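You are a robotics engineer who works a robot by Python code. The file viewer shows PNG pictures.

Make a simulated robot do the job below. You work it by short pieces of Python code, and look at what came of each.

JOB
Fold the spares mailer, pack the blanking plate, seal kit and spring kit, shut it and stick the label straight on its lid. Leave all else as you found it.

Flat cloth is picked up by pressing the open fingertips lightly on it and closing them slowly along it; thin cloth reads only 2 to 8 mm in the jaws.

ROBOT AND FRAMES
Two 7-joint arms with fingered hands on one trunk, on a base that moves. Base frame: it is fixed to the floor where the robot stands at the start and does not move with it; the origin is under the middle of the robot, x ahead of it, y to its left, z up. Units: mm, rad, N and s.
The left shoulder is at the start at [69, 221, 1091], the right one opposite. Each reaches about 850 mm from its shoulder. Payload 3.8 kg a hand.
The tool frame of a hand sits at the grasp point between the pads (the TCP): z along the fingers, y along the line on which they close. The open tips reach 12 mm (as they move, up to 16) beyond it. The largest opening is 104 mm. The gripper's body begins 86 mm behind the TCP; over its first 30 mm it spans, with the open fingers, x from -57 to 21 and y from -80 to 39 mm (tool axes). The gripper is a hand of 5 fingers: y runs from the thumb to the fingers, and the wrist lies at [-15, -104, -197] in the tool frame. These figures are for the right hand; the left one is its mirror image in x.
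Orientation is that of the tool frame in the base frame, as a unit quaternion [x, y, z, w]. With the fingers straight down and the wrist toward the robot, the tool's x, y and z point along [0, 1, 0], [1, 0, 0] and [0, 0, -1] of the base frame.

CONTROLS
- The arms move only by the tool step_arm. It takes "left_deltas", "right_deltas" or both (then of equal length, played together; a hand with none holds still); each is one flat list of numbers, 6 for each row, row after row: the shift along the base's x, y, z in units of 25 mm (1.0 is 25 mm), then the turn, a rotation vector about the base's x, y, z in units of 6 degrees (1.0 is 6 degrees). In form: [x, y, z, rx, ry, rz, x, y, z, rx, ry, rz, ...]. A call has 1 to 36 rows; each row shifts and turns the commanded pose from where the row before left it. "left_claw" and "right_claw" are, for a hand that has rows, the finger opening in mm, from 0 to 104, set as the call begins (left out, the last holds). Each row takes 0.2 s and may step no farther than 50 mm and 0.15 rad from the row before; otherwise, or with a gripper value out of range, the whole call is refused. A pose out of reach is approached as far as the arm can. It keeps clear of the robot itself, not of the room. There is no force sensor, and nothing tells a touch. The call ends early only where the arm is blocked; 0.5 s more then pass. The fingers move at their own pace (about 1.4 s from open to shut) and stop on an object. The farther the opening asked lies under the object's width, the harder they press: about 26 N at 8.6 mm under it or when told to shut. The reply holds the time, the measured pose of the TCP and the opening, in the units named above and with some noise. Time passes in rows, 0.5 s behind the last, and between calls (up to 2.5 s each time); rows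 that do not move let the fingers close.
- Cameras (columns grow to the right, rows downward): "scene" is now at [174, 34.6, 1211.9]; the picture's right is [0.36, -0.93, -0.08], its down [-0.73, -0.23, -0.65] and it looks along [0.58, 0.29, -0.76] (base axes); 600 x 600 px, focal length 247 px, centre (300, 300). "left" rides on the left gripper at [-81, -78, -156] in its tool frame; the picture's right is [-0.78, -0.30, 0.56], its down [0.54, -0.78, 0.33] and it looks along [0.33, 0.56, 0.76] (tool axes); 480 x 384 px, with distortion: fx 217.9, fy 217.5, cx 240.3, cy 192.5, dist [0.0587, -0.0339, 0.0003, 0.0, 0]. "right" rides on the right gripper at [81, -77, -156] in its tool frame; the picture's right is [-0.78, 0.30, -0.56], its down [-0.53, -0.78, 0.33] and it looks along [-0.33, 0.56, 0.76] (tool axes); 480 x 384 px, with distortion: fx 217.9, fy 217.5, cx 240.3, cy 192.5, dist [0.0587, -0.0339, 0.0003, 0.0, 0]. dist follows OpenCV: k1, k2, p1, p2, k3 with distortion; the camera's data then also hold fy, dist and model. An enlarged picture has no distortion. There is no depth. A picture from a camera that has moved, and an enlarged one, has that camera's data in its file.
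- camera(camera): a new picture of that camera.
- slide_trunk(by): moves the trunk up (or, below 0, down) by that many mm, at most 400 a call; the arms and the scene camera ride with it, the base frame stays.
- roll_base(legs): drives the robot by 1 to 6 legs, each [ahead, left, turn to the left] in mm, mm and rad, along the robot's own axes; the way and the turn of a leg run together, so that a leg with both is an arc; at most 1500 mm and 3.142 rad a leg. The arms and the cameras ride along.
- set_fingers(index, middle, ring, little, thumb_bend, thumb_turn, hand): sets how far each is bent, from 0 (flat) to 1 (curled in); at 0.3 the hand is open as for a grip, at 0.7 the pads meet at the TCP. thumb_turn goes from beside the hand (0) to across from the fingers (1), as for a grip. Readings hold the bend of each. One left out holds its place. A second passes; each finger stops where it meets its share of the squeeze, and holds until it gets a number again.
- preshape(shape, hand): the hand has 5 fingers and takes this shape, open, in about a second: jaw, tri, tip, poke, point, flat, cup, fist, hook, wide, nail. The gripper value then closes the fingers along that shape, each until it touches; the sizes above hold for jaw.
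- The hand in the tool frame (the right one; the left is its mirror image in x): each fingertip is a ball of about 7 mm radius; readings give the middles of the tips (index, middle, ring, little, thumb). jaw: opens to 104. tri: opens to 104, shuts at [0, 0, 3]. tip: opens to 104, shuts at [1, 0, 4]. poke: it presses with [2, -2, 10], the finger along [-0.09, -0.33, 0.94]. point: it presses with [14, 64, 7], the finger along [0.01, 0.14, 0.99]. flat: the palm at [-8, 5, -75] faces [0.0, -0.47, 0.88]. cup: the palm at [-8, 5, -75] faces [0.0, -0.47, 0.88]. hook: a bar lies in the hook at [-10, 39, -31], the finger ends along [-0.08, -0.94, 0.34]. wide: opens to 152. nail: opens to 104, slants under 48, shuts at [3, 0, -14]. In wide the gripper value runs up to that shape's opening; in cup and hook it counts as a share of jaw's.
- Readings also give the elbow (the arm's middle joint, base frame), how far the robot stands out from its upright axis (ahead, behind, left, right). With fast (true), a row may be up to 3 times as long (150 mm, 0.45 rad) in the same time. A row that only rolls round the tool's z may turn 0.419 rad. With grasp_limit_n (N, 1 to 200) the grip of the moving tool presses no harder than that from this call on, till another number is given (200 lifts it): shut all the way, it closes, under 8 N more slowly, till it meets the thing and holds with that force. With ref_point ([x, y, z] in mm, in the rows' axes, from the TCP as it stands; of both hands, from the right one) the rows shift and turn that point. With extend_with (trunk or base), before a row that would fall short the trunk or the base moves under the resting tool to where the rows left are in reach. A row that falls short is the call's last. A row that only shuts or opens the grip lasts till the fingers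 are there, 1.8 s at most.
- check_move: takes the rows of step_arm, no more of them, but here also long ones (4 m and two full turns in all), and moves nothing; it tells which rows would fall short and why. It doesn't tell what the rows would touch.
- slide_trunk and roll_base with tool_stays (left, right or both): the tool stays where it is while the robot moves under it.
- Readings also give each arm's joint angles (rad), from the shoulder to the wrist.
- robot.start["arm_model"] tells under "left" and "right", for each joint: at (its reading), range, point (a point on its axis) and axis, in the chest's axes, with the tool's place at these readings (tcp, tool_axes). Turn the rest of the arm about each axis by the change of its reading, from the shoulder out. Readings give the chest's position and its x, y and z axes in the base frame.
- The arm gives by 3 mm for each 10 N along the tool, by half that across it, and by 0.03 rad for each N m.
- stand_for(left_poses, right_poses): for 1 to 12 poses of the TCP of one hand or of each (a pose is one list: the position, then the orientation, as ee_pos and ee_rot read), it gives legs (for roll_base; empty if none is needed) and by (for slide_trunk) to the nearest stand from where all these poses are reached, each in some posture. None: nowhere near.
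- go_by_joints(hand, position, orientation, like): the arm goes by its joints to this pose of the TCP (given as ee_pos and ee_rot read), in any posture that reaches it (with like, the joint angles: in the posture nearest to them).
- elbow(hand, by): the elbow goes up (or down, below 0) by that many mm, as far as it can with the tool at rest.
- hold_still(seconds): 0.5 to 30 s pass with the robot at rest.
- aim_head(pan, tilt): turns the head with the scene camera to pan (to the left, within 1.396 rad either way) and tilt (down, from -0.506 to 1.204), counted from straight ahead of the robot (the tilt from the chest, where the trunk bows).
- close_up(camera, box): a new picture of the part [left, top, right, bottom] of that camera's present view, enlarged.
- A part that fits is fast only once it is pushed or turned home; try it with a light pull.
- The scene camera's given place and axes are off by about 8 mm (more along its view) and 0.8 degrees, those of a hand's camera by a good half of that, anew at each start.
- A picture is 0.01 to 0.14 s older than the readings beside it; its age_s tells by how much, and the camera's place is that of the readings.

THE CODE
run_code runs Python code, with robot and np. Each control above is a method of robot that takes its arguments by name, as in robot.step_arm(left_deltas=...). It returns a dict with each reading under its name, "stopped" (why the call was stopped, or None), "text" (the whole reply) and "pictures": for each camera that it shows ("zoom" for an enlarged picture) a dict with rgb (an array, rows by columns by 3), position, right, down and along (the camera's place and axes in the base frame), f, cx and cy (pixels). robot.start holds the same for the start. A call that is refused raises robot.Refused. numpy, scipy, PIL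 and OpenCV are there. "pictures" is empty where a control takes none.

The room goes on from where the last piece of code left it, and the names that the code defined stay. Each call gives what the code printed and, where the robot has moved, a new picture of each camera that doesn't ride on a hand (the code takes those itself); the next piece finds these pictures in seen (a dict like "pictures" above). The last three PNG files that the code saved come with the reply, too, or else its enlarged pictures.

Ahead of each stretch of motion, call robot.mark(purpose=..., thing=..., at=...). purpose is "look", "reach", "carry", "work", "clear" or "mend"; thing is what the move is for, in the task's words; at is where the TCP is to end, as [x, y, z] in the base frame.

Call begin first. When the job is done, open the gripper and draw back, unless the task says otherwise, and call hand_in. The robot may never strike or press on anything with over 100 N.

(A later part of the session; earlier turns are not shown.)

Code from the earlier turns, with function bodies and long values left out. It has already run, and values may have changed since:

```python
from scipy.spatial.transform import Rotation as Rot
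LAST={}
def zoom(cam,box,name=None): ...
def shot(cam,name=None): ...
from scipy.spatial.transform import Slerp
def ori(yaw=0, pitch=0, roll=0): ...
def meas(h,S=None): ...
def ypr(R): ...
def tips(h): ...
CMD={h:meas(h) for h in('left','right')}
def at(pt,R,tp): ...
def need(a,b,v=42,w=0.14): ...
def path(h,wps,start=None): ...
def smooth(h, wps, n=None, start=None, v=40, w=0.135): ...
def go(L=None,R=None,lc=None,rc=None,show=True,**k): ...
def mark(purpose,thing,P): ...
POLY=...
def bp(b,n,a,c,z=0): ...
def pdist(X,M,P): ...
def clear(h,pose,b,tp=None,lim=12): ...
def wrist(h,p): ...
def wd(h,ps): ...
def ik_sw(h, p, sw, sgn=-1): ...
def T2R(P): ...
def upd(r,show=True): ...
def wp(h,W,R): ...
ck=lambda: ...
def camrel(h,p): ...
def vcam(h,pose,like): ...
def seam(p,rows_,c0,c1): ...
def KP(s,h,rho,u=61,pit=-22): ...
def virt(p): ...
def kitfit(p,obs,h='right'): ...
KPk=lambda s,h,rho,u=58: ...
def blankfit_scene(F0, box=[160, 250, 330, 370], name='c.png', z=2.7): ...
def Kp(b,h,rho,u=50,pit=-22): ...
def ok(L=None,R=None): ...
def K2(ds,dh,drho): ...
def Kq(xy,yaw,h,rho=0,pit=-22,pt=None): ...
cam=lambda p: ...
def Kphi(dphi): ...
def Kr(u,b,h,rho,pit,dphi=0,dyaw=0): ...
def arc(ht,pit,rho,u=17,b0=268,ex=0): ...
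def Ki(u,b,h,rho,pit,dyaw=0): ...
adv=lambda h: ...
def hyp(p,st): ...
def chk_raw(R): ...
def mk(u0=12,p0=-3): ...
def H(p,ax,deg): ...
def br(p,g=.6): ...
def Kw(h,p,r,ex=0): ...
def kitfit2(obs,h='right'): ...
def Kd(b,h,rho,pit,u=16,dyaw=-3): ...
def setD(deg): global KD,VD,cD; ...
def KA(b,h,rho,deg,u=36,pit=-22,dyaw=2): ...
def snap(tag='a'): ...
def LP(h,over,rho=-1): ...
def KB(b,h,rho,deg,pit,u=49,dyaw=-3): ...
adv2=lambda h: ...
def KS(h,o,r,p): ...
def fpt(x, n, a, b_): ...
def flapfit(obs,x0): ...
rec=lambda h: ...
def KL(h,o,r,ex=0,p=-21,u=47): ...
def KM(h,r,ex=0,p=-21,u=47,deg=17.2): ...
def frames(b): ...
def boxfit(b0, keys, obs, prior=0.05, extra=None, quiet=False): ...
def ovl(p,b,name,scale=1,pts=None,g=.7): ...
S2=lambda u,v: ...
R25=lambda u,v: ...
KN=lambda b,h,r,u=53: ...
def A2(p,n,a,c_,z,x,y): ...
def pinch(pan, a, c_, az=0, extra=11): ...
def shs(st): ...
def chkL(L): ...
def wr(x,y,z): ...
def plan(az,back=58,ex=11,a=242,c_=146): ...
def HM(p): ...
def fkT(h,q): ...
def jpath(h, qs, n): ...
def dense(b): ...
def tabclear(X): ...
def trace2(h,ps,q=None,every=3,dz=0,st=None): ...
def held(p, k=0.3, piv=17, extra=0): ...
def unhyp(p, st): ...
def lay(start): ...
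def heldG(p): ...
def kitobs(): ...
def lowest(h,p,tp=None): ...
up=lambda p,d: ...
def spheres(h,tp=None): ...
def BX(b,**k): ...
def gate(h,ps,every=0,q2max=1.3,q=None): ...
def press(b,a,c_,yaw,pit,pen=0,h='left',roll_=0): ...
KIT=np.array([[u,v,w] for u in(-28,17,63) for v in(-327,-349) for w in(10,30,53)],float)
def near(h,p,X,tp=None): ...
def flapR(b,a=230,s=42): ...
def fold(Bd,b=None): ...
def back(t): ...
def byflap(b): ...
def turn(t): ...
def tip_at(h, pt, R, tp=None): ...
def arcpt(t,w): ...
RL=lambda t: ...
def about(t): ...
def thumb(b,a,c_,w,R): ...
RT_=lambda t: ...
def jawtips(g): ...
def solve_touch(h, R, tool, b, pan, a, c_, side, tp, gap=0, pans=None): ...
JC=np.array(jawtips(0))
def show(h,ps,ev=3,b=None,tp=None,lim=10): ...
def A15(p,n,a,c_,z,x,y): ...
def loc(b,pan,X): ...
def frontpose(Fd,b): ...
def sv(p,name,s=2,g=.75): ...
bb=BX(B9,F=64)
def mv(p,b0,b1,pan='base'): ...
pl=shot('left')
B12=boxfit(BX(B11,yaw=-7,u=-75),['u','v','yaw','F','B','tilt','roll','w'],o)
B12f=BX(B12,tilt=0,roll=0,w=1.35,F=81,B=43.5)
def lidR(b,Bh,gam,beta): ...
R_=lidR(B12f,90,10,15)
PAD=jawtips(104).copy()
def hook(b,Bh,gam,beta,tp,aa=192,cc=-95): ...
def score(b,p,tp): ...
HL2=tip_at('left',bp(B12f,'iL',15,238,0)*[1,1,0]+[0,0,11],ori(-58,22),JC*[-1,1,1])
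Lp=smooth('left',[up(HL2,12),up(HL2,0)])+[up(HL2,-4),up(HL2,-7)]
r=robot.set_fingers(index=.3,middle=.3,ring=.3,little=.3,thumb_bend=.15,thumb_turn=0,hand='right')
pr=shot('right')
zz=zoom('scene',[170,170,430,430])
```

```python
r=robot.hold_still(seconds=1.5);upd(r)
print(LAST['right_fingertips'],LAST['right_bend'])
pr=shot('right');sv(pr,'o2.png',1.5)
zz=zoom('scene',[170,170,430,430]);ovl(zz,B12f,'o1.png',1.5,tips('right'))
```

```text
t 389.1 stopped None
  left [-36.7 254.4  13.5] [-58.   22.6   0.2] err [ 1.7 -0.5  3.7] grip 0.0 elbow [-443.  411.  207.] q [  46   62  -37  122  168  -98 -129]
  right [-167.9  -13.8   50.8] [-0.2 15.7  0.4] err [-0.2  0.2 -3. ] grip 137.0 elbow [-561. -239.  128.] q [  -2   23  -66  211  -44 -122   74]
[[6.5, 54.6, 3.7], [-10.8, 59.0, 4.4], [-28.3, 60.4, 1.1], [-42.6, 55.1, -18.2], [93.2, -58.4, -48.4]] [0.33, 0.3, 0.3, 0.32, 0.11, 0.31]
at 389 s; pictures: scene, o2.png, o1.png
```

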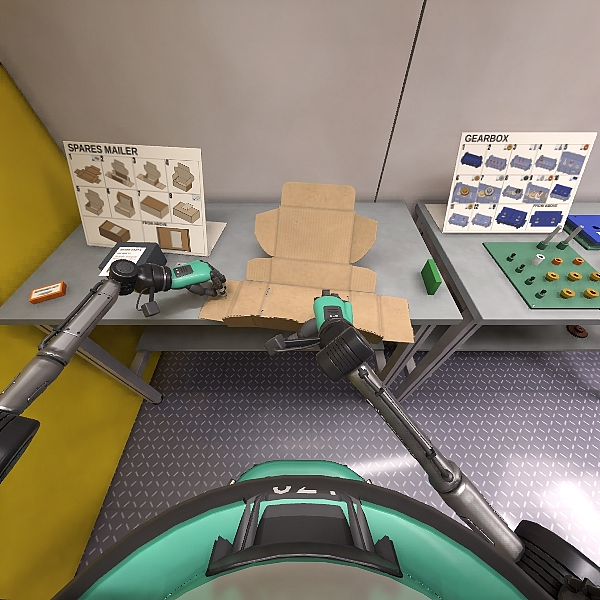

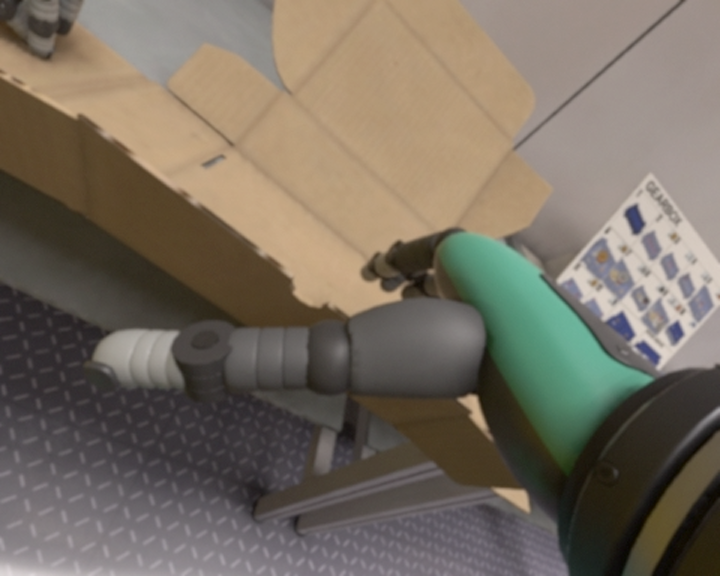

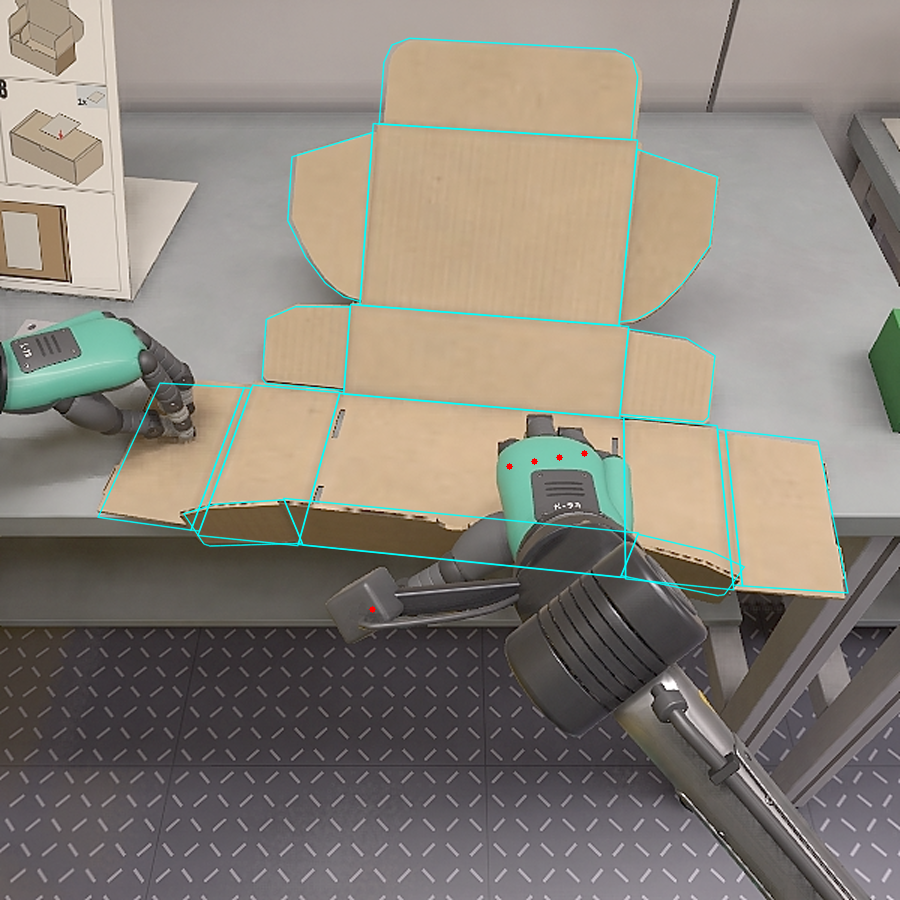

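```python
PAD=np.array(LAST['right_fingertips']);PAD[0]=[6.5,56,3.5];PAD[4]=[103,-35,-78]
def hk(Bd,b0=None):
    b0=b0 or B12f;b=BX(b0,B=Bd,lid=np.interp(Bd,[60,141],[0,12]));I=lambda v:np.interp(Bd,[43,70,100,141],v)
    p=hook(b,Bd-I([22,28,30,30]),I([-2,-9,-10,-10]),I([-8,5,12,15]),PAD);return p,b
Bs=[43,52,61,70,79,88,96,104,111,118,124,130,135]
Hp=[hk(x)[0] for x in Bs]
for x in Bs+[141]:
    p,b=hk(x);print(x,p[0].round(),score(b,p,PAD),wd('right',[p]),clear('right',p,b,PAD,4))
f=frames(B12f)['lid'];a_,c_,n_=f[:3,:3].T
h0=Hp[0];h1=(h0[0]-n_*12,h0[1]);h2=(h0[0]-n_*10-c_*85,h0[1])
P0=CMD['right']
w1=(P0[0]+[0,-10,70],ori(5,20))
def slerp(R0,R1,t): return Slerp([0,1],Rot.from_matrix([R0,R1]))(t).as_matrix()
w2=(np.array([-80,-150,170.]),slerp(w1[1],h0[1],.45))
w3=(h0[0]+n_*15-c_*135,slerp(w1[1],h0[1],.88))
Ra=smooth('right',[w1,w2,w3,h2,h1])
for i,p in enumerate(Ra):
    if i%2==0 or i>len(Ra)-8: print(i,p[0].round(),clear('right',p,B12f,PAD,25),near('right',p,KIT,PAD),T2R(wrist('right',p)).round())
q,bad=gate('right',Ra+Hp,4)
```

```text
43 [  74. -103.  122.] (6.2, 'eBR') [594.] {'B': ('littletip', 3.5), 'lid': ('littletip', 0.1), 'dR': ('littletip', -0.3), 'eBR': ('little', -1.8)}
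52 [  56. -103.  136.] (8.8, 'dR') [585.] {'lid': ('littletip', 2.0), 'dR': ('littletip', 0.8), 'eBR': ('little', 2.9)}
61 [  35. -102.  146.] (9.8, 'dR') [574.] {'dR': ('littletip', 1.8)}
70 [  13. -101.  154.] (10.7, 'dR') [562.] {'dR': ('littletip', 2.7)}
79 [-11. -98. 158.] (11.1, 'dR') [537.] {'dR': ('littletip', 3.1)}
88 [-36. -95. 158.] (11.5, 'dR') [513.] {'dR': ('littletip', 3.5)}
96 [-58. -92. 154.] (11.9, 'dR') [492.] {'dR': ('littletip', 3.9)}
104 [-79. -89. 147.] (12.1, 'dR') [474.] {}
111 [-97. -87. 138.] (12.2, 'dR') [462.] {}
118 [-114.  -85.  127.] (12.3, 'dR') [454.] {}
124 [-127.  -84.  116.] (12.3, 'dR') [450.] {}
130 [-139.  -82.  103.] (12.4, 'dR') [451.] {}
135 [-148.  -81.   92.] (12.5, 'dR') [454.] {}
141 [-157.  -80.   77.] (12.6, 'dR') [461.] {}
0 [-168.  -19.  101.] {} ('littletip', 287.0) [ 264.  -71. 1107.]
2 [-164.  -37.  137.] {} ('littletip', 275.5) [ 272. -105. 1145.]
4 [-145.  -69.  155.] {} ('littletip', 235.7) [ 308. -156. 1172.]
6 [-117. -108.  165.] {} ('little', 189.8) [ 353. -217. 1186.]
8 [ -87. -143.  170.] {} ('little', 147.2) [ 397. -275. 1187.]
10 [ -56. -173.  168.] {} ('little', 109.5) [ 439. -328. 1175.]
12 [ -18. -204.  159.] {} ('little', 73.9) [ 482. -380. 1151.]
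14 [  19. -227.  146.] {} ('little', 40.1) [ 522. -422. 1117.]
15 [  36. -234.  139.] {} ('little', 28.3) [ 538. -436. 1099.]
16 [  50. -235.  132.] {} ('little', 21.9) [ 550. -443. 1080.]
17 [  63. -214.  121.] {} ('palm', 33.5) [ 560. -427. 1057.]
18 [  72. -183.  115.] {} ('palm', 55.8) [ 565. -399. 1041.]
19 [  78. -148.  114.] {'eBR': ('little', 17.6)} ('wrist', 78.0) [ 572. -363. 1040.]
20 [  82. -104.  114.] {'B': ('littletip', 13.3), 'lid': ('littletip', 11.6), 'dR': ('littletip', 11.6), 'eBR': ('little', 1.5)} ('wrist', 93.9) [ 575. -320. 1039.]
   0 [   2.   25.  -64.  224.  -37. -130.   64.] elbow [-549. -246.  129.] wd [326.]
   4 [   9.   19.  -29.  230.    7. -148.   64.] elbow [-524. -237.  130.] wd [308.]
   8 [  32.   10.   11.  200.   45. -166.   72.] elbow [-459. -223.  145.] wd [387.]
   12 [  59.   10.   36.  147.   61. -170.   84.] elbow [-392. -232.  185.] wd [500.]
   16 [  92.   21.   52.   71.   68. -156.   94.] elbow [-333. -266.  256.] wd [602.]
   20 [  91.   -1.   52.   67.   66. -137.  116.] elbow [-327. -203.  249.] wd [605.]
   24 [  72.   -7.   51.  109.   80. -161.   83.] elbow [-364. -184.  205.] wd [562.]
   28 [  35.  -20.   48.  161.   96. -159.   35.] elbow [-455. -147.  149.] wd [474.]
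   32 [   9.  -27.   49.  172.  119. -147.  -23.] elbow [-527. -127.  133.] wd [451.]
   33 [   6.  -28.   50.  170.  124. -145.  -36.] elbow [-536. -124.  132.] wd [454.]
right end q [   6.  -28.   50.  170.  124. -145.  -36.] bad []
at 389 s; pictures: none, as the robot has not moved
```

```python
def touch(h,p,b,n_,pans,tp,gap=-1):
    nm,X,r=spheres(h,tp);f=frames(b);X=X@p[1].T+p[0]
    for d in np.arange(-40,40,.25):
        if min((pdist(X+n_*d,f[k],POLY[k])-r).min() for k in pans)<=gap: break
    return p[0]+n_*d,p[1]
def hk(Bd,b0=None,lid=None):
    b0=b0 or B12f;b=BX(b0,B=Bd,lid=np.interp(Bd,[60,141],[0,12]) if lid is None else lid);I=lambda v:np.interp(Bd,[43,70,100,141],v)
    p=hook(b,Bd-I([22,28,30,30]),I([-2,-9,-10,-10]),I([-5,8,15,18]),PAD,aa=196,cc=-92);return touch('right',p,b,frames(b)['lid'][:3,2],['lid','B','dR'],PAD),b
Hp=[hk(x)[0] for x in Bs]
for x in(43,70,100,141):
    p,b=hk(x);print(x,p[0].round(),score(b,p,PAD),wd('right',[p]),clear('right',p,b,PAD,8),loc(b,'lid',PAD@p[1].T+p[0]).round()[:4].tolist())
h0=Hp[0];h1=(h0[0]-n_*10,h0[1]);h2=(h0[0]-n_*8-c_*80,h0[1]);w2=(np.array([-80,-150,170.]),slerp(w1[1],h0[1],.45));w3=(h0[0]+n_*25-c_*125,slerp(w1[1],h0[1],.88))
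Ra=smooth('right',[w1,w2,w3,h2,h1])
for sw in(30,45,60):
    q0,c0,el=ik_sw('right',CMD['right'],sw);print(sw,q0.round(2),round(c0,5),el.round())
    gate('right',Ra+Hp,6,q=q0)
```

```text
43 [  77. -100.  126.] (7.0, 'dR') [603.] {'B': ('little', 7.1), 'lid': ('littletip', -0.9), 'dR': ('littletip', -1.0), 'eBR': ('little', 5.0)} [[213.0, -95.0, -26.0], [196.0, -92.0, -22.0], [179.0, -94.0, -17.0], [166.0, -112.0, -6.0]]
70 [ 11. -97. 160.] (6.9, 'dR') [562.] {'lid': ('ringtip', 1.8), 'dR': ('littletip', -1.1)} [[213.0, -91.0, -22.0], [196.0, -92.0, -17.0], [180.0, -97.0, -10.0], [171.0, -119.0, -3.0]]
100 [-75. -86. 153.] (6.8, 'dR') [474.] {'lid': ('ringtip', -0.7), 'dR': ('littletip', -1.2)} [[212.0, -89.0, -22.0], [196.0, -92.0, -15.0], [181.0, -99.0, -8.0], [175.0, -122.0, -2.0]]
141 [-163.  -75.   73.] (7.0, 'dR') [449.] {'lid': ('ringtip', -1.2), 'dR': ('littletip', -1.0)} [[211.0, -88.0, -24.0], [196.0, -92.0, -16.0], [182.0, -100.0, -7.0], [178.0, -124.0, -1.0]]
30 [ 0.1  0.3 -0.8  2.1 -0.4 -1.3  0.8] 0.0 [-529. -266.  135.]
   0 [  12.   36.  -73.  224.  -32. -134.   77.] elbow [-523. -276.  139.] wd [326.]
   6 [  22.   31.  -15.  218.   40. -153.   80.] elbow [-489. -276.  147.] wd [340.]
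   12 [  56.   23.   20.  149.   76. -165.   93.] elbow [-401. -264.  186.] wd [497.]
   18 [ 104.   22.   36.   38.   86. -140.  104.] elbow [-315. -265.  287.] wd [620.]
   24 [  69.    2.   33.  109.   95. -157.   89.] elbow [-368. -208.  202.] wd [562.]
   30 [  11.  -12.   34.  176.  114. -141.   13.] elbow [-518. -166.  128.] wd [441.]
   33 [  -4.  -17.   37.  176.  131. -132.  -33.] elbow [-562. -151.  126.] wd [441.]
right end q [  -4.  -17.   37.  176.  131. -132.  -33.] bad []
45 [ 0.3  0.5 -0.9  2.1 -0.3 -1.4  1.1] 0.0 [-484. -307.  160.]
   0 [  32.   53.  -91.  224.  -22. -140.   99.] elbow [-478. -319.  168.] wd [326.]
   6 [  31.   63.  -32.  218.   57. -139.  107.] elbow [-477. -356.  191.] wd [340.]
   12 [  54.   51.   -6.  149.  106. -145.  108.] elbow [-419. -331.  206.] wd [497.]
   18 [ 103.   29.    1.   38.  121. -135.  107.] elbow [-318. -275.  287.] wd [620.]
   24 [  66.   23.    1.  109.  128. -140.   97.] elbow [-378. -258.  202.] wd [562.]
   30 [   4.   18.   12.  176.  138. -114.   22.] elbow [-538. -247.  130.] wd [441.]
   33 [ -11.    9.   16.  176.  153. -108.  -29.] elbow [-582. -222.  125.] wd [441.]
right end q [ -11.    9.   16.  176.  153. -108.  -29.] bad []
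60 [ 0.5  0.6 -1.2  2.1 -0.1 -1.4  1.3] 0.0 [-436. -335.  197.]
   0 [  57.   66. -114.  224.  -12. -144.  121.] elbow [-432. -349.  209.] wd [326.]
   6 [  53.   94.  -63.  218.   70. -121.  133.] elbow [-459. -417.  264.] wd [340.]
   12 [  64.   82.  -45.  149.  138. -118.  119.] elbow [-427. -395.  259.] wd [497.]
   18 [ 104.   37.  -40.   38.  162. -127.  108.] elbow [-320. -287.  291.] wd [620.]
   24 [  70.   46.  -37.  109.  165. -120.   99.] elbow [-382. -311.  224.] wd [562.]
   30 [  5.  54. -15. 176. 167. -82.  23.] elbow [-537. -337.  164.] wd [441.]
   33 [-13.  40.  -5. 176. 180. -80. -32.] elbow [-583. -302.  145.] wd [441.]
right end q [-13.  40.  -5. 176. 180. -80. -32.] bad []
at 389 s; pictures: none, as the robot has not moved
```

```python
def hk(Bd,b0=None,lid=None):
    b0=b0 or B12f;b=BX(b0,B=Bd,lid=np.interp(Bd,[60,141],[0,12]) if lid is None else lid);I=lambda v:np.interp(Bd,[43,70,100,141],v)
    p=hook(b,Bd-I([18,28,30,30]),I([2,-8,-10,-10]),I([-6,8,15,18]),PAD,aa=196,cc=-92);return touch('right',p,b,frames(b)['lid'][:3,2],['lid','B','dR'],PAD),b
Hp=[hk(x)[0] for x in Bs]
h0=Hp[0];h1=(h0[0]-n_*10+a_*4,h0[1]);h2=(h0[0]-n_*4-c_*80+a_*4,h0[1]);w2=(np.array([-85,-150,175.]),slerp(w1[1],h0[1],.45));w3=(h0[0]+n_*32-c_*125,slerp(w1[1],h0[1],.88))
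Ra=smooth('right',[w1,w2,w3,h2,h1])
for i,p in enumerate(Ra):
    if i>len(Ra)-8: print(i,p[0].round(),clear('right',p,B12f,PAD,25),near('right',p,KIT,PAD),wd('right',[p]))
mark('reach','spares mailer, back wall and lid',h1[0])
r=robot.elbow(hand='right',by=36);upd(r);print(LAST['right_fingertips'],LAST['right_bend'])
q,bad=gate('right',Ra+Hp,6);assert not bad
ok(None,Ra+Hp)
```

```text
13 [  -1. -208.  160.] {} ('little', 68.0) [519.]
14 [  18. -215.  155.] {} ('little', 55.1) [544.]
15 [  35. -217.  149.] {} ('little', 46.6) [567.]
16 [  54. -203.  136.] {} ('little', 49.7) [586.]
17 [  69. -175.  125.] {} ('palm', 69.1) [597.]
18 [  78. -141.  122.] {'eBR': ('little', 20.9)} ('palm', 95.4) [597.]
19 [ 82. -97. 121.] {'B': ('little', 16.0), 'lid': ('littletip', 9.3), 'dR': ('palm', 5.4), 'eBR': ('little', 9.0)} ('wrist', 113.8) [594.]
t 390.2 stopped None
  left [-36.6 254.3  13.5] [-58.   22.6   0.2] err [ 1.8 -0.5  3.7] grip 0.0 elbow [-443.  411.  207.] q [  46   62  -37  122  168  -98 -130]
  right [-167.7  -14.2   50.3] [-0.3 15.7  0.4] err [-0.  -0.2 -3.5] grip 152.1 elbow [-487. -310.  160.] q [  28   50  -95  211  -30 -135  108]
[[5.5, 58.1, 2.4], [-10.8, 59.0, 4.4], [-28.3, 60.4, 1.1], [-43.8, 56.9, -18.4], [108.0, -40.0, -86.6]] [0.31, 0.3, 0.3, 0.29, 0.14, 0.04]
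   0 [  32.   54.  -91.  224.  -22. -141.  100.] elbow [-476. -321.  170.] wd [326.]
   6 [  29.   66.  -30.  219.   59. -137.  110.] elbow [-481. -363.  195.] wd [338.]
   12 [  50.   52.   -5.  152.  107. -140.  114.] elbow [-427. -335.  203.] wd [491.]
   18 [  83.   25.   -3.   77.  117. -126.  125.] elbow [-346. -263.  238.] wd [597.]
   24 [  53.   26.   -0.  129.  130. -135.   91.] elbow [-408. -266.  182.] wd [531.]
   30 [  -3.   18.   12.  178.  144. -108.    5.] elbow [-557. -246.  128.] wd [438.]
   32 [ -11.   12.   15.  176.  155. -105.  -29.] elbow [-583. -229.  126.] wd [441.]
right end q [ -11.   12.   15.  176.  155. -105.  -29.] bad []
check 33 rows: every row is in reach
right fingertips at the last pose, as now bent (base frame): [[594.0, -134.0, 954.0], [601.0, -136.0, 939.0], [609.0, -143.0, 924.0], [617.0, -165.0, 915.0], [493.0, -226.0, 1050.0]]
at 390 s; pictures: scene
```

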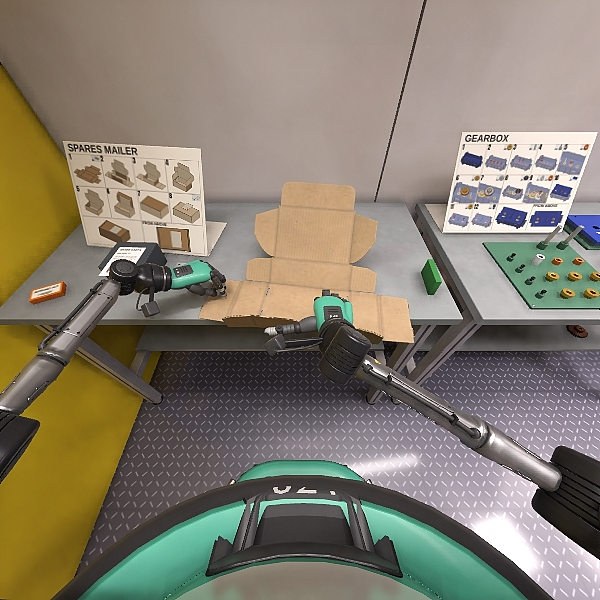

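```python
PAD=np.array(LAST['right_fingertips'])
assert all(not clear('right',p,B12f,PAD,4) for p in Ra)
go(None,Ra)
pr=shot('right');ovl(pr,B12f,'o2.png',2,tips('right'))
zz=zoom('scene',[170,170,430,430]);ovl(zz,B12f,'o1.png',1.5,tips('right'))
```

```text
t 394.8 stopped None
  left [-36.7 254.1  13.5] [-58.   22.5   0.4] err [ 1.7 -0.8  3.7] grip 0.0 elbow [-443.  411.  207.] q [  46   62  -37  122  168  -98 -130]
  right [ 83.4 -96.4 116.2] [-15.5 -64.9  88.4] err [ 1.1  0.1 -5. ] grip 152.0 elbow [-348. -245.  228.] q [  80   19   -8   83  111 -119  134]
at 395 s; pictures: scene, o2.png, o1.png
```

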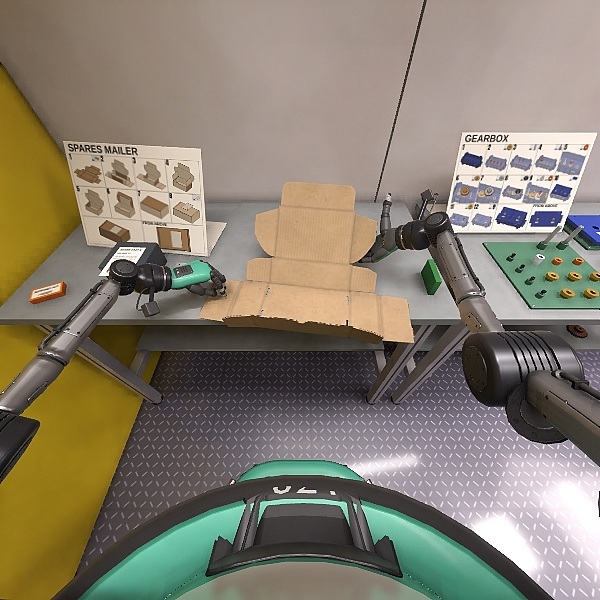

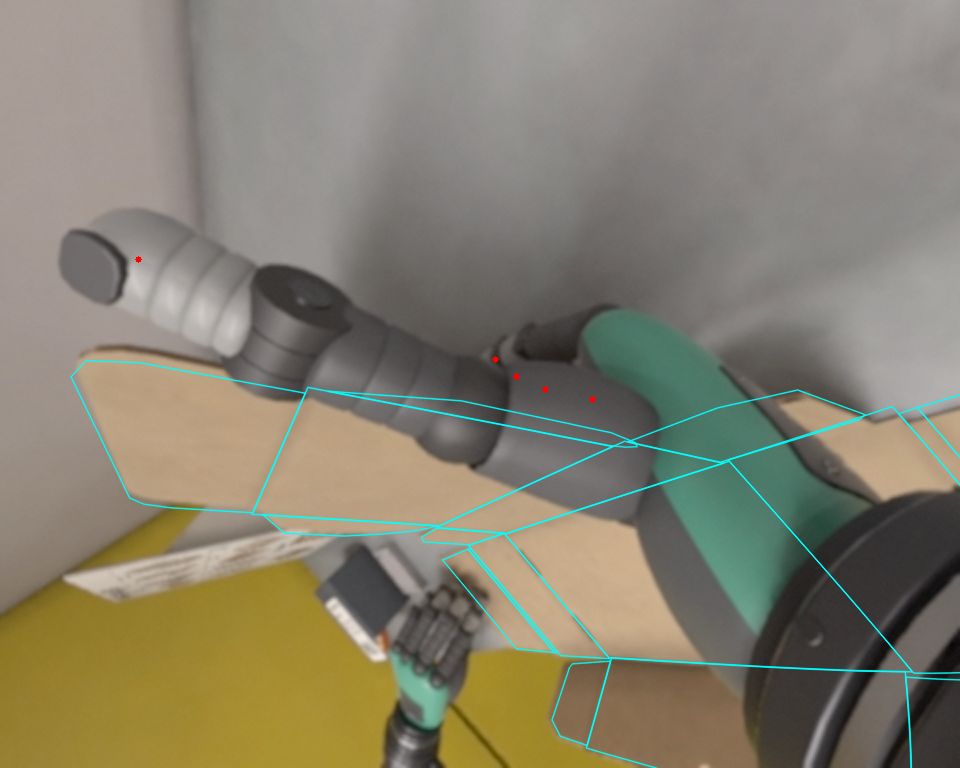

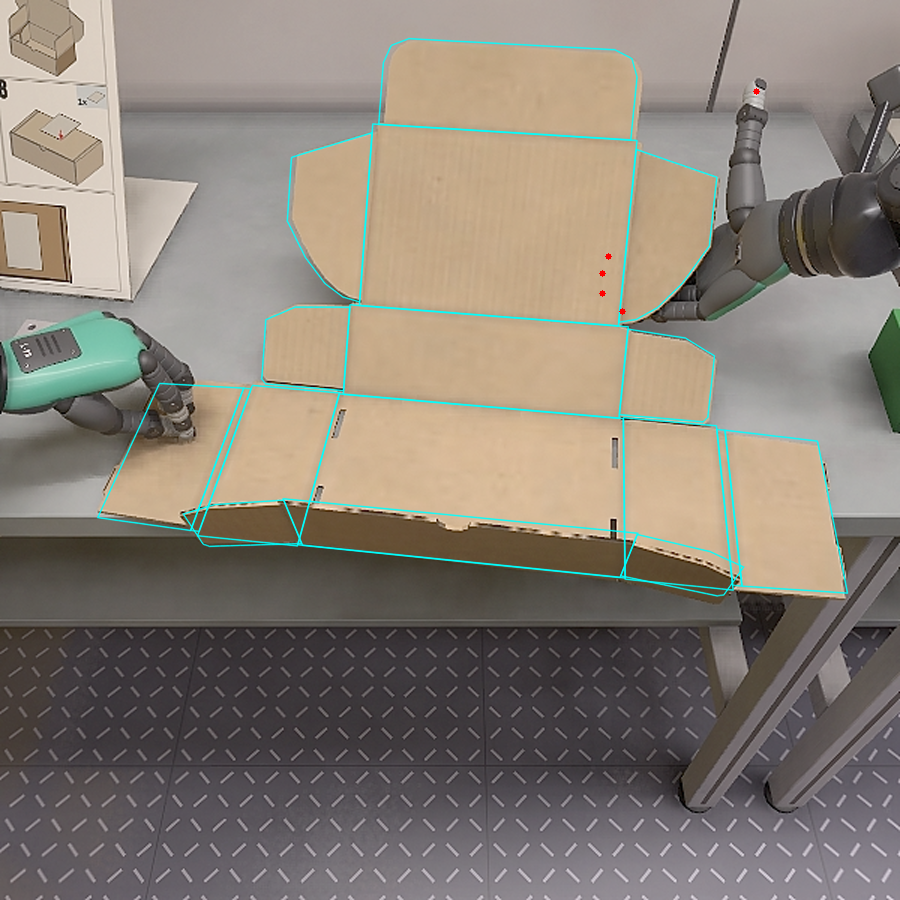

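```python
Hp=[hk(x)[0] for x in Bs]
q,bad=gate('right',Hp);assert not bad
mark('work','spares mailer, back wall',Hp[-1][0])
go([up(HL2,-9),up(HL2,-11)],Hp[:10])
pl=shot('left');bb=BX(B12f,B=116,lid=6);ovl(pl,bb,'o2.png',2,tips('right'))
zz=zoom('scene',[170,170,430,430]);ovl(zz,bb,'o1.png',1.5,tips('right'));print(LAST['right_fingertips'])
```

```text
right end q [ -12.   12.   15.  176.  155. -105.  -29.] bad []
Traceback (most recent call last):
  File "code261", line 5, in <module>
    go([up(HL2,-9),up(HL2,-11)],Hp[:10])
    ~~^^^^^^^^^^^^^^^^^^^^^^^^^^^^^^^^^^
  File "code17", line 72, in go
    r=robot.step_arm(**kw)
Refused: row 5 steps farther than a row can; nothing moved
at 395 s; pictures: scene
```

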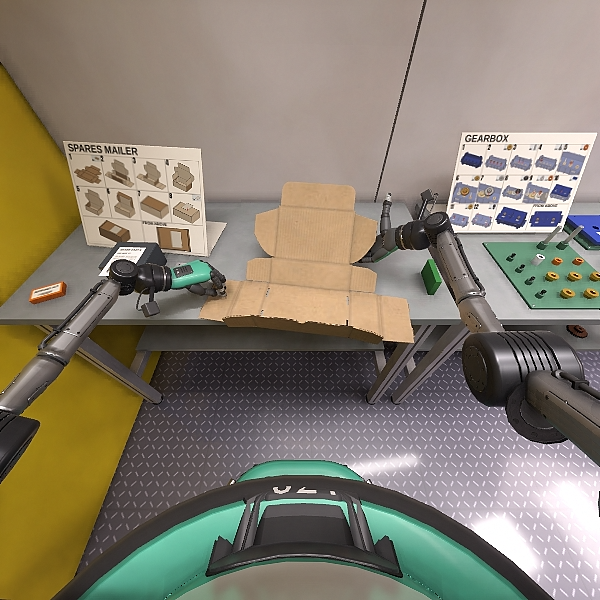

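```python
Bs=list(np.linspace(43,118,13))
Hp=[hk(x)[0] for x in Bs]
assert all(need(a,b,49,.149)==1 for a,b in zip([CMD['right']]+Hp,Hp))
go([up(HL2,-9),up(HL2,-11)],Hp)
pl=shot('left');bb=BX(B12f,B=116,lid=6);ovl(pl,bb,'o2.png',2,tips('right'))
zz=zoom('scene',[170,170,430,430]);ovl(zz,bb,'o1.png',1.5,tips('right'));print(LAST['right_fingertips'])
```

```text
t 397.9 stopped None
  left [-37.2 252.3  12.8] [-58.3  22.8   0.5] err [ 1.3 -2.5  7. ] grip 0.0 elbow [-439.  411.  202.] q [  46   62  -37  122  168  -98 -130]
  right [-118.5  -81.3  122.5] [ 1.5 -1.7 73.9] err [ 2.5 -0.6 -3.8] grip 151.2 elbow [-546. -259.  129.] q [   2   22    9  178  140 -106   23]
[[4.9, 55.0, 3.9], [-10.8, 59.0, 4.4], [-27.4, 60.2, -0.3], [-44.1, 56.9, -18.8], [108.0, -40.0, -86.6]]
at 398 s; pictures: scene, o2.png, o1.png
```

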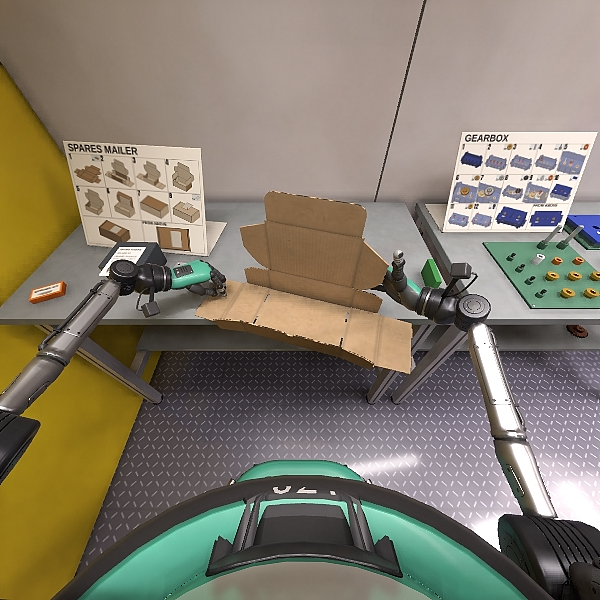

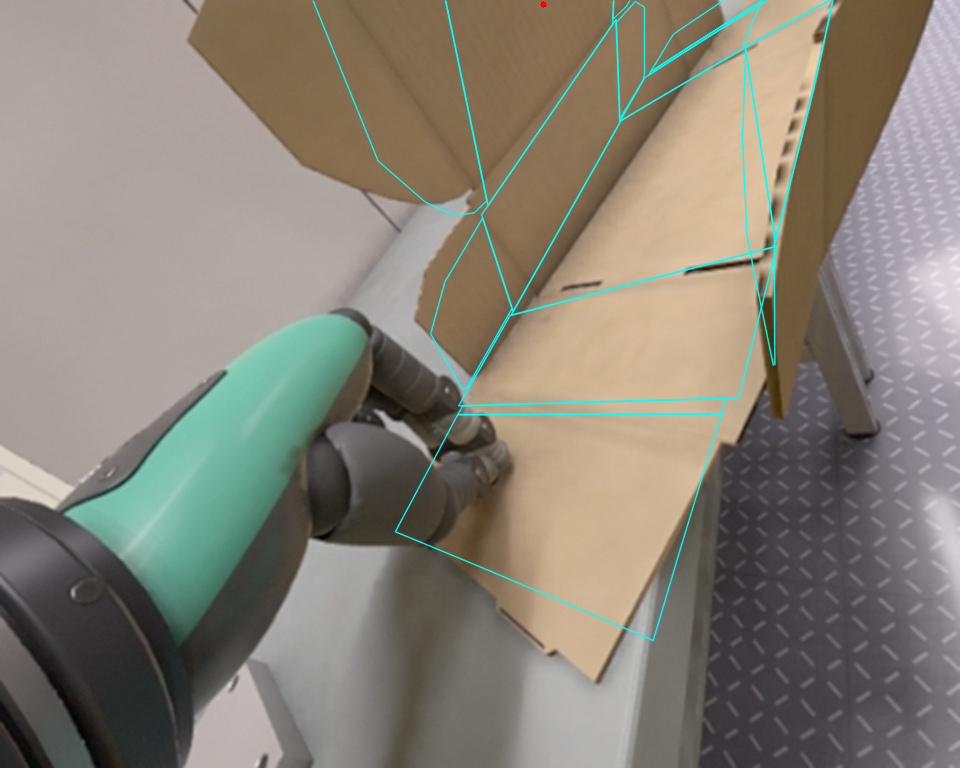

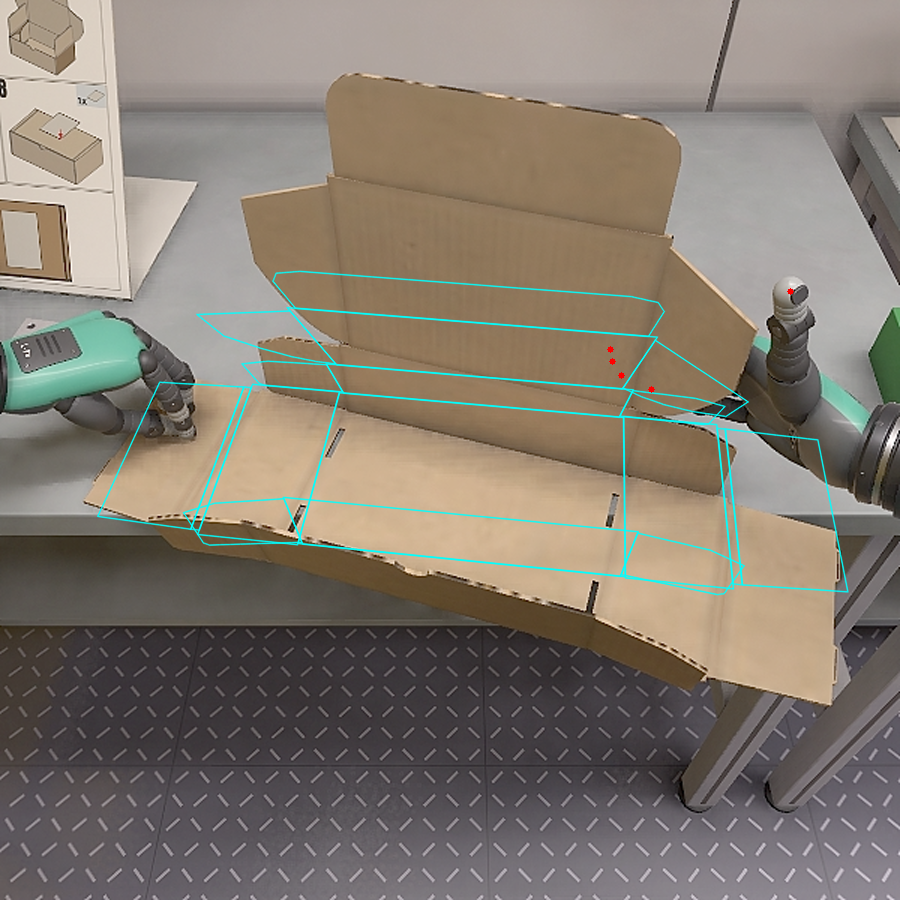

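```python
o=[]
A15(zz,'iL',-70,274,0,84,502);A15(zz,'iR',-70,-274,0,831,704);A15(zz,'iR',70,-274,0,836,531)
A15(zz,'lid',299,107.5,0,328,177);A15(zz,'lid',299,-107.5,0,671,237);A15(zz,'dR',268,-173.5,0,757,328);A15(zz,'dL',268,173.5,0,242,199)
A15(zz,'F',-151,0,0,414,569);A15(zz,'eFR',-133,-186.5,0,708,676);A15(zz,'eFL',-133,186.5,0,150,518)
A15(zz,'base',40,112,0,335,443);A15(zz,'base',40,-112,0,613,510);A15(zz,'eBR',133,-186.5,0,736,451);A15(zz,'eBL',133,186.5,0,259,345);A15(zz,'lid',151,107.5,0,346,343)
A2(pl,'base',40,112,0,582,286);A2(pl,'base',-40,112,0,722,265);A2(pl,'iL',-70,274,0,598,682);A2(pl,'dL',268,173.5,0,190,41);A2(pl,'dL',216,173.5,0,303,163)
B13=boxfit(BX(B12f,yaw=-16,u=-115,B=90,lid=5),['u','v','yaw','F','B','lid','dR','tilt','roll'],o)
ovl(zz,B13,'o1.png',1.5,tips('right'));ovl(pl,B13,'o2.png',2)
print(loc(B13,'lid',tips('right')).round(),clear('right',meas('right'),B13),loc(B13,'base',tips('left')).round())
```

```text
{'u': -114.9, 'v': 29.8, 'yaw': -16.6, 'F': 76.3, 'B': 90.6, 'lid': -0.9, 'dR': 25.5, 'tilt': -0.2, 'roll': 0.5}
res [0.7 0.6 0.4 1.2 2.6 3.4 0.9 0.3 4.2 2.2 0.6 0.3 0.6 1.8 3.4 0.4 0.9 0.2 6.5 3. ]
[[ 200.  -84.   -4.]
 [ 185.  -87.   -9.]
 [ 170.  -96.  -12.]
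 [ 159. -118.  -16.]
 [ 327. -167.   65.]] {'B': ('littletip', 9.6), 'lid': ('indextip', -4.5), 'dR': ('index', 5.8), 'eBR': ('littletip', 10.5)} [[ 11. 226.   6.]
 [ 19. 239.   8.]
 [ 32. 254.  10.]
 [ 41. 266.  22.]
 [ 12. 234.   9.]]
at 398 s; pictures: o1.png, o2.png
```

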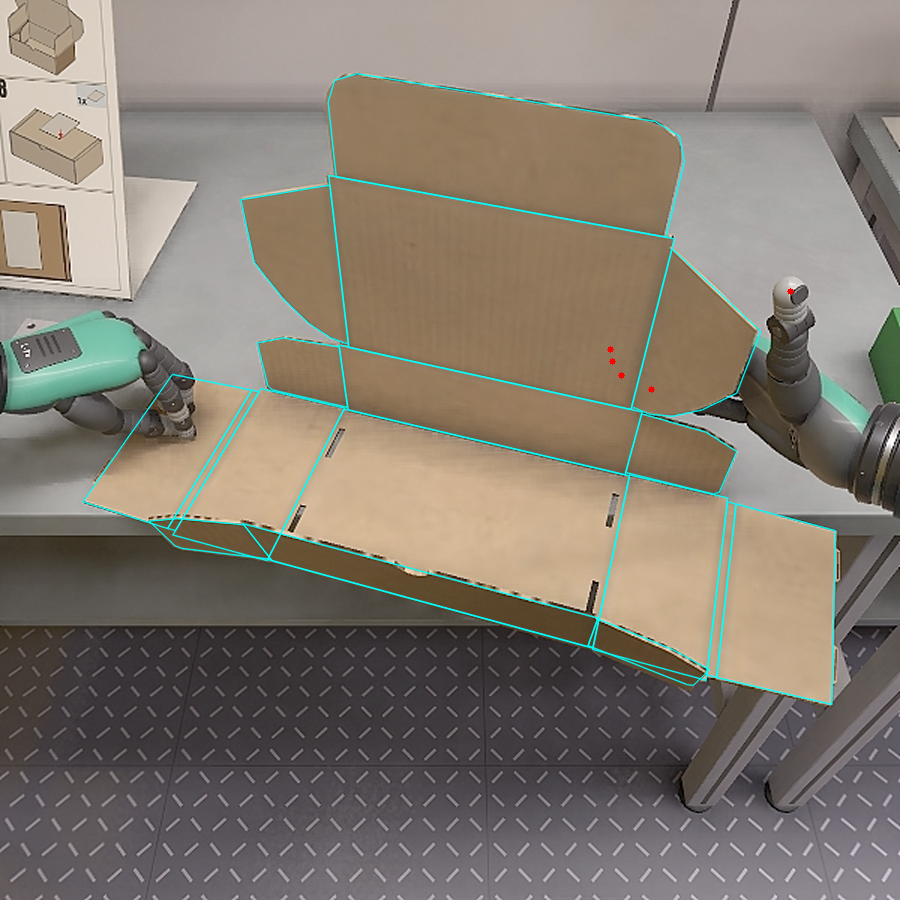

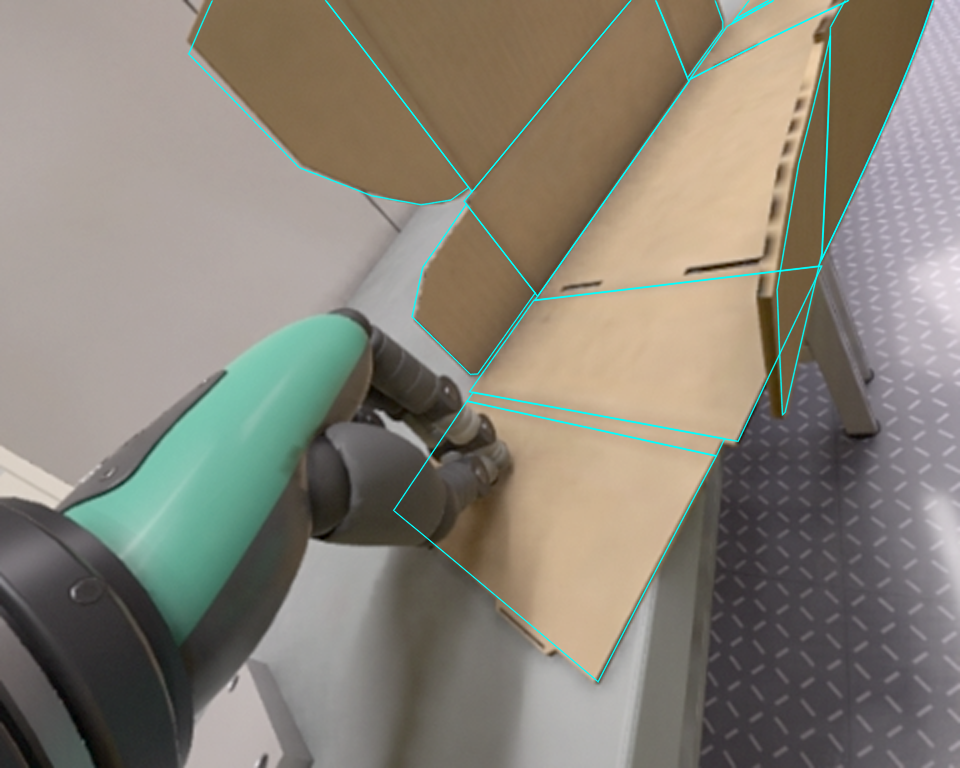

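```python
r=robot.hold_still(seconds=25);upd(r,False)
B13f=BX(B13,tilt=0,roll=0,lid=0)
def hk(Bd,b0,aa=196,lag=None,cc=-92):
    b=BX(b0,B=Bd,lid=0);I=lambda v:np.interp(Bd,[43,70,100,141],v)
    p=hook(b,Bd-(I([5,10,25,30]) if lag is None else lag),I([-2,-8,-10,-10]),I([0,8,15,18]),PAD,aa=aa,cc=cc);return touch('right',p,b,frames(b)['lid'][:3,2],['lid','B','dR'],PAD,gap=-2),b
Hb=[hk(x,B13f,aa)[0] for x,aa in[(83,188),(75,190),(67,196),(60,208),(54,222),(50,236)]]
print(CMD['right'][0],ypr(CMD['right'][1]))
for p in Hb: print(p[0].round(),ypr(p[1]).round(),wd('right',[p]),near('right',p,KIT,PAD))
Hb=path('right',Hb);q,bad=gate('right',Hb,3);assert not bad;ok(None,Hb)
mark('mend','spares mailer, back wall',Hb[-1][0])
go(None,Hb)
pl=shot('left');bb=BX(B13f,B=52);ovl(pl,bb,'o2.png',2,tips('right'))
zz=zoom('scene',[170,170,430,430]);ovl(zz,bb,'o1.png',1.5,tips('right'))
```

```text
[-121.1  -80.7  126.3] [ 3.3 -2.  74. ]
[-97. -83. 145.] [ -7. -23.  83.] [426.] ('palm', 164.9)
[-80. -88. 146.] [ -7. -27.  85.] [439.] ('palm', 157.0)
[-61. -93. 150.] [ -8. -32.  88.] [452.] ('palm', 150.6)
[-39. -98. 157.] [ -9. -38.  89.] [464.] ('palm', 146.3)
[ -17. -104.  163.] [-11. -43.  91.] [478.] ('palm', 142.7)
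[   2. -109.  169.] [-11. -46.  92.] [491.] ('palm', 140.9)
   0 [   4.   23.    8.  178.  137. -108.   37.] elbow [-539. -260.  132.] wd [437.]
   3 [   5.   22.    8.  183.  122. -107.   82.] elbow [-535. -256.  132.] wd [426.]
   6 [  24.   22.    7.  165.  116. -114.  112.] elbow [-482. -255.  143.] wd [464.]
   8 [  39.   22.    6.  152.  112. -118.  129.] elbow [-443. -256.  158.] wd [491.]
right end q [  39.   22.    6.  152.  112. -118.  129.] bad []
check 9 rows: every row is in reach
right fingertips at the last pose, as now bent (base frame): [[749.0, -132.0, 976.0], [736.0, -131.0, 965.0], [725.0, -136.0, 953.0], [712.0, -156.0, 944.0], [762.0, -220.0, 1118.0]]
t 425.5 stopped None
  left [-37.  252.3  12.8] [-58.1  22.8   0.4] err [ 1.5 -2.5  7. ] grip 0.0 elbow [-442.  412.  202.] q [  46   62  -37  122  168  -98 -130]
  right [   2.6 -110.5  166.4] [-13.2 -46.5  90.4] err [ 0.6 -1.4 -2.9] grip 151.8 elbow [-444. -258.  160.] q [  38   23    4  153  110 -117  132]
at 426 s; pictures: scene, o2.png, o1.png
```

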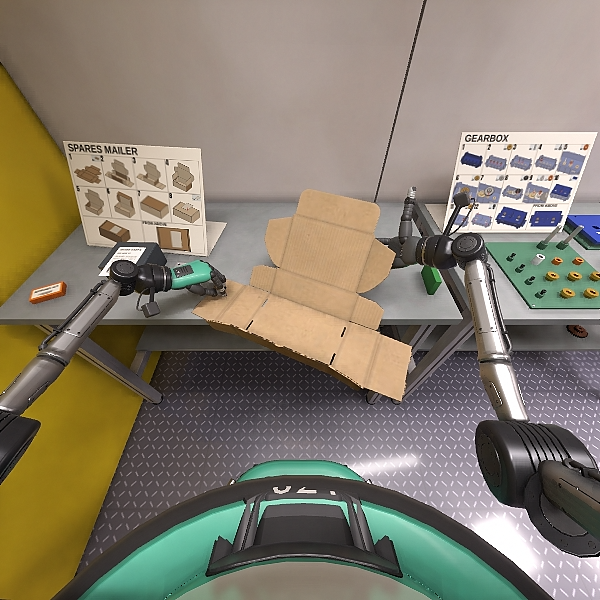

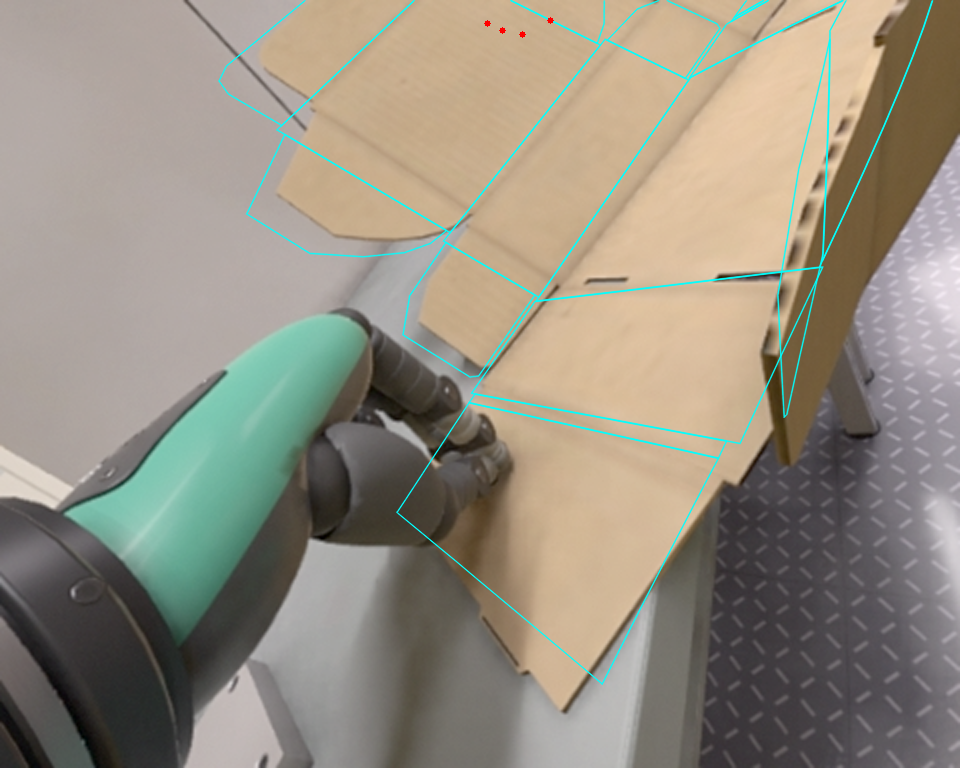

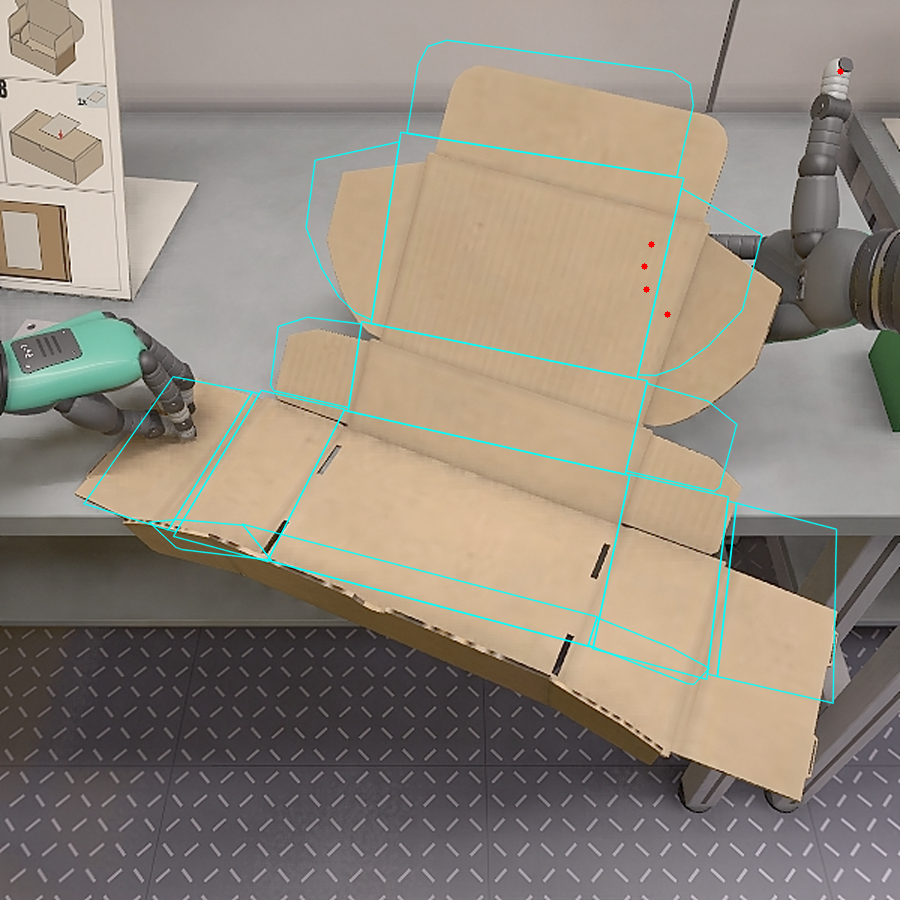

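```python
o=[]
A15(zz,'iL',-70,274,0,75,493);A15(zz,'iR',-70,-274,0,802,800);A15(zz,'iR',70,-274,0,836,611)
A15(zz,'lid',299,107.5,0,429,153);A15(zz,'lid',299,-107.5,0,709,224);A15(zz,'dR',268,-173.5,0,781,289);A15(zz,'dL',268,173.5,0,342,172)
A15(zz,'F',-151,0,0,371,604);A15(zz,'eFR',-133,-186.5,0,669,753);A15(zz,'eFL',-133,186.5,0,123,521);A15(zz,'F',-151,-115.5,0,551,678)
A15(zz,'base',40,112,0,329,459);A15(zz,'base',40,-112,0,601,560);A15(zz,'base',-40,-112,0,563,655);A15(zz,'eBL',133,186.5,0,290,339);A15(zz,'lid',151,107.5,0,379,339)
A2(pl,'base',40,112,0,606,280);A2(pl,'base',-40,112,0,752,276);A2(pl,'iL',-70,274,0,565,711);A2(pl,'dL',268,173.5,0,278,194);A2(pl,'dL',216,173.5,0,335,235);A2(pl,'eFL',-133,186.5,0,770,354);A2(pl,'F',-151,115.5,0,838,155)
B14=boxfit(BX(B13f,yaw=-23,u=-138,B=47),['u','v','yaw','F','B','dR','eFL','eFR','tilt','roll'],o)
ovl(zz,B14,'o1.png',1.5,tips('right'));ovl(pl,B14,'o2.png',2)
print(clear('right',meas('right'),B14,None,30),loc(B14,'base',tips('left')).round())
```

```text
{'u': -143.1, 'v': 43.7, 'yaw': -24.6, 'F': 83.1, 'B': 49.4, 'dR': 28.3, 'eFL': -12.4, 'eFR': -13.6, 'tilt': -0.7, 'roll': -0.0}
res [ 1.   1.8  1.2  0.7  0.7  0.2  0.5  8.2  8.   1.4  7.9  1.1  0.7  0.7  3.2  1.5  1.7  3.4  1.1  0.2  0.   0.9 49.3]
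{'dR': ('palm', 8.5)} [[ 12. 224.   9.]
 [ 17. 239.  11.]
 [ 28. 255.  13.]
 [ 35. 269.  25.]
 [ 11. 233.  12.]]
at 426 s; pictures: o1.png, o2.png
```

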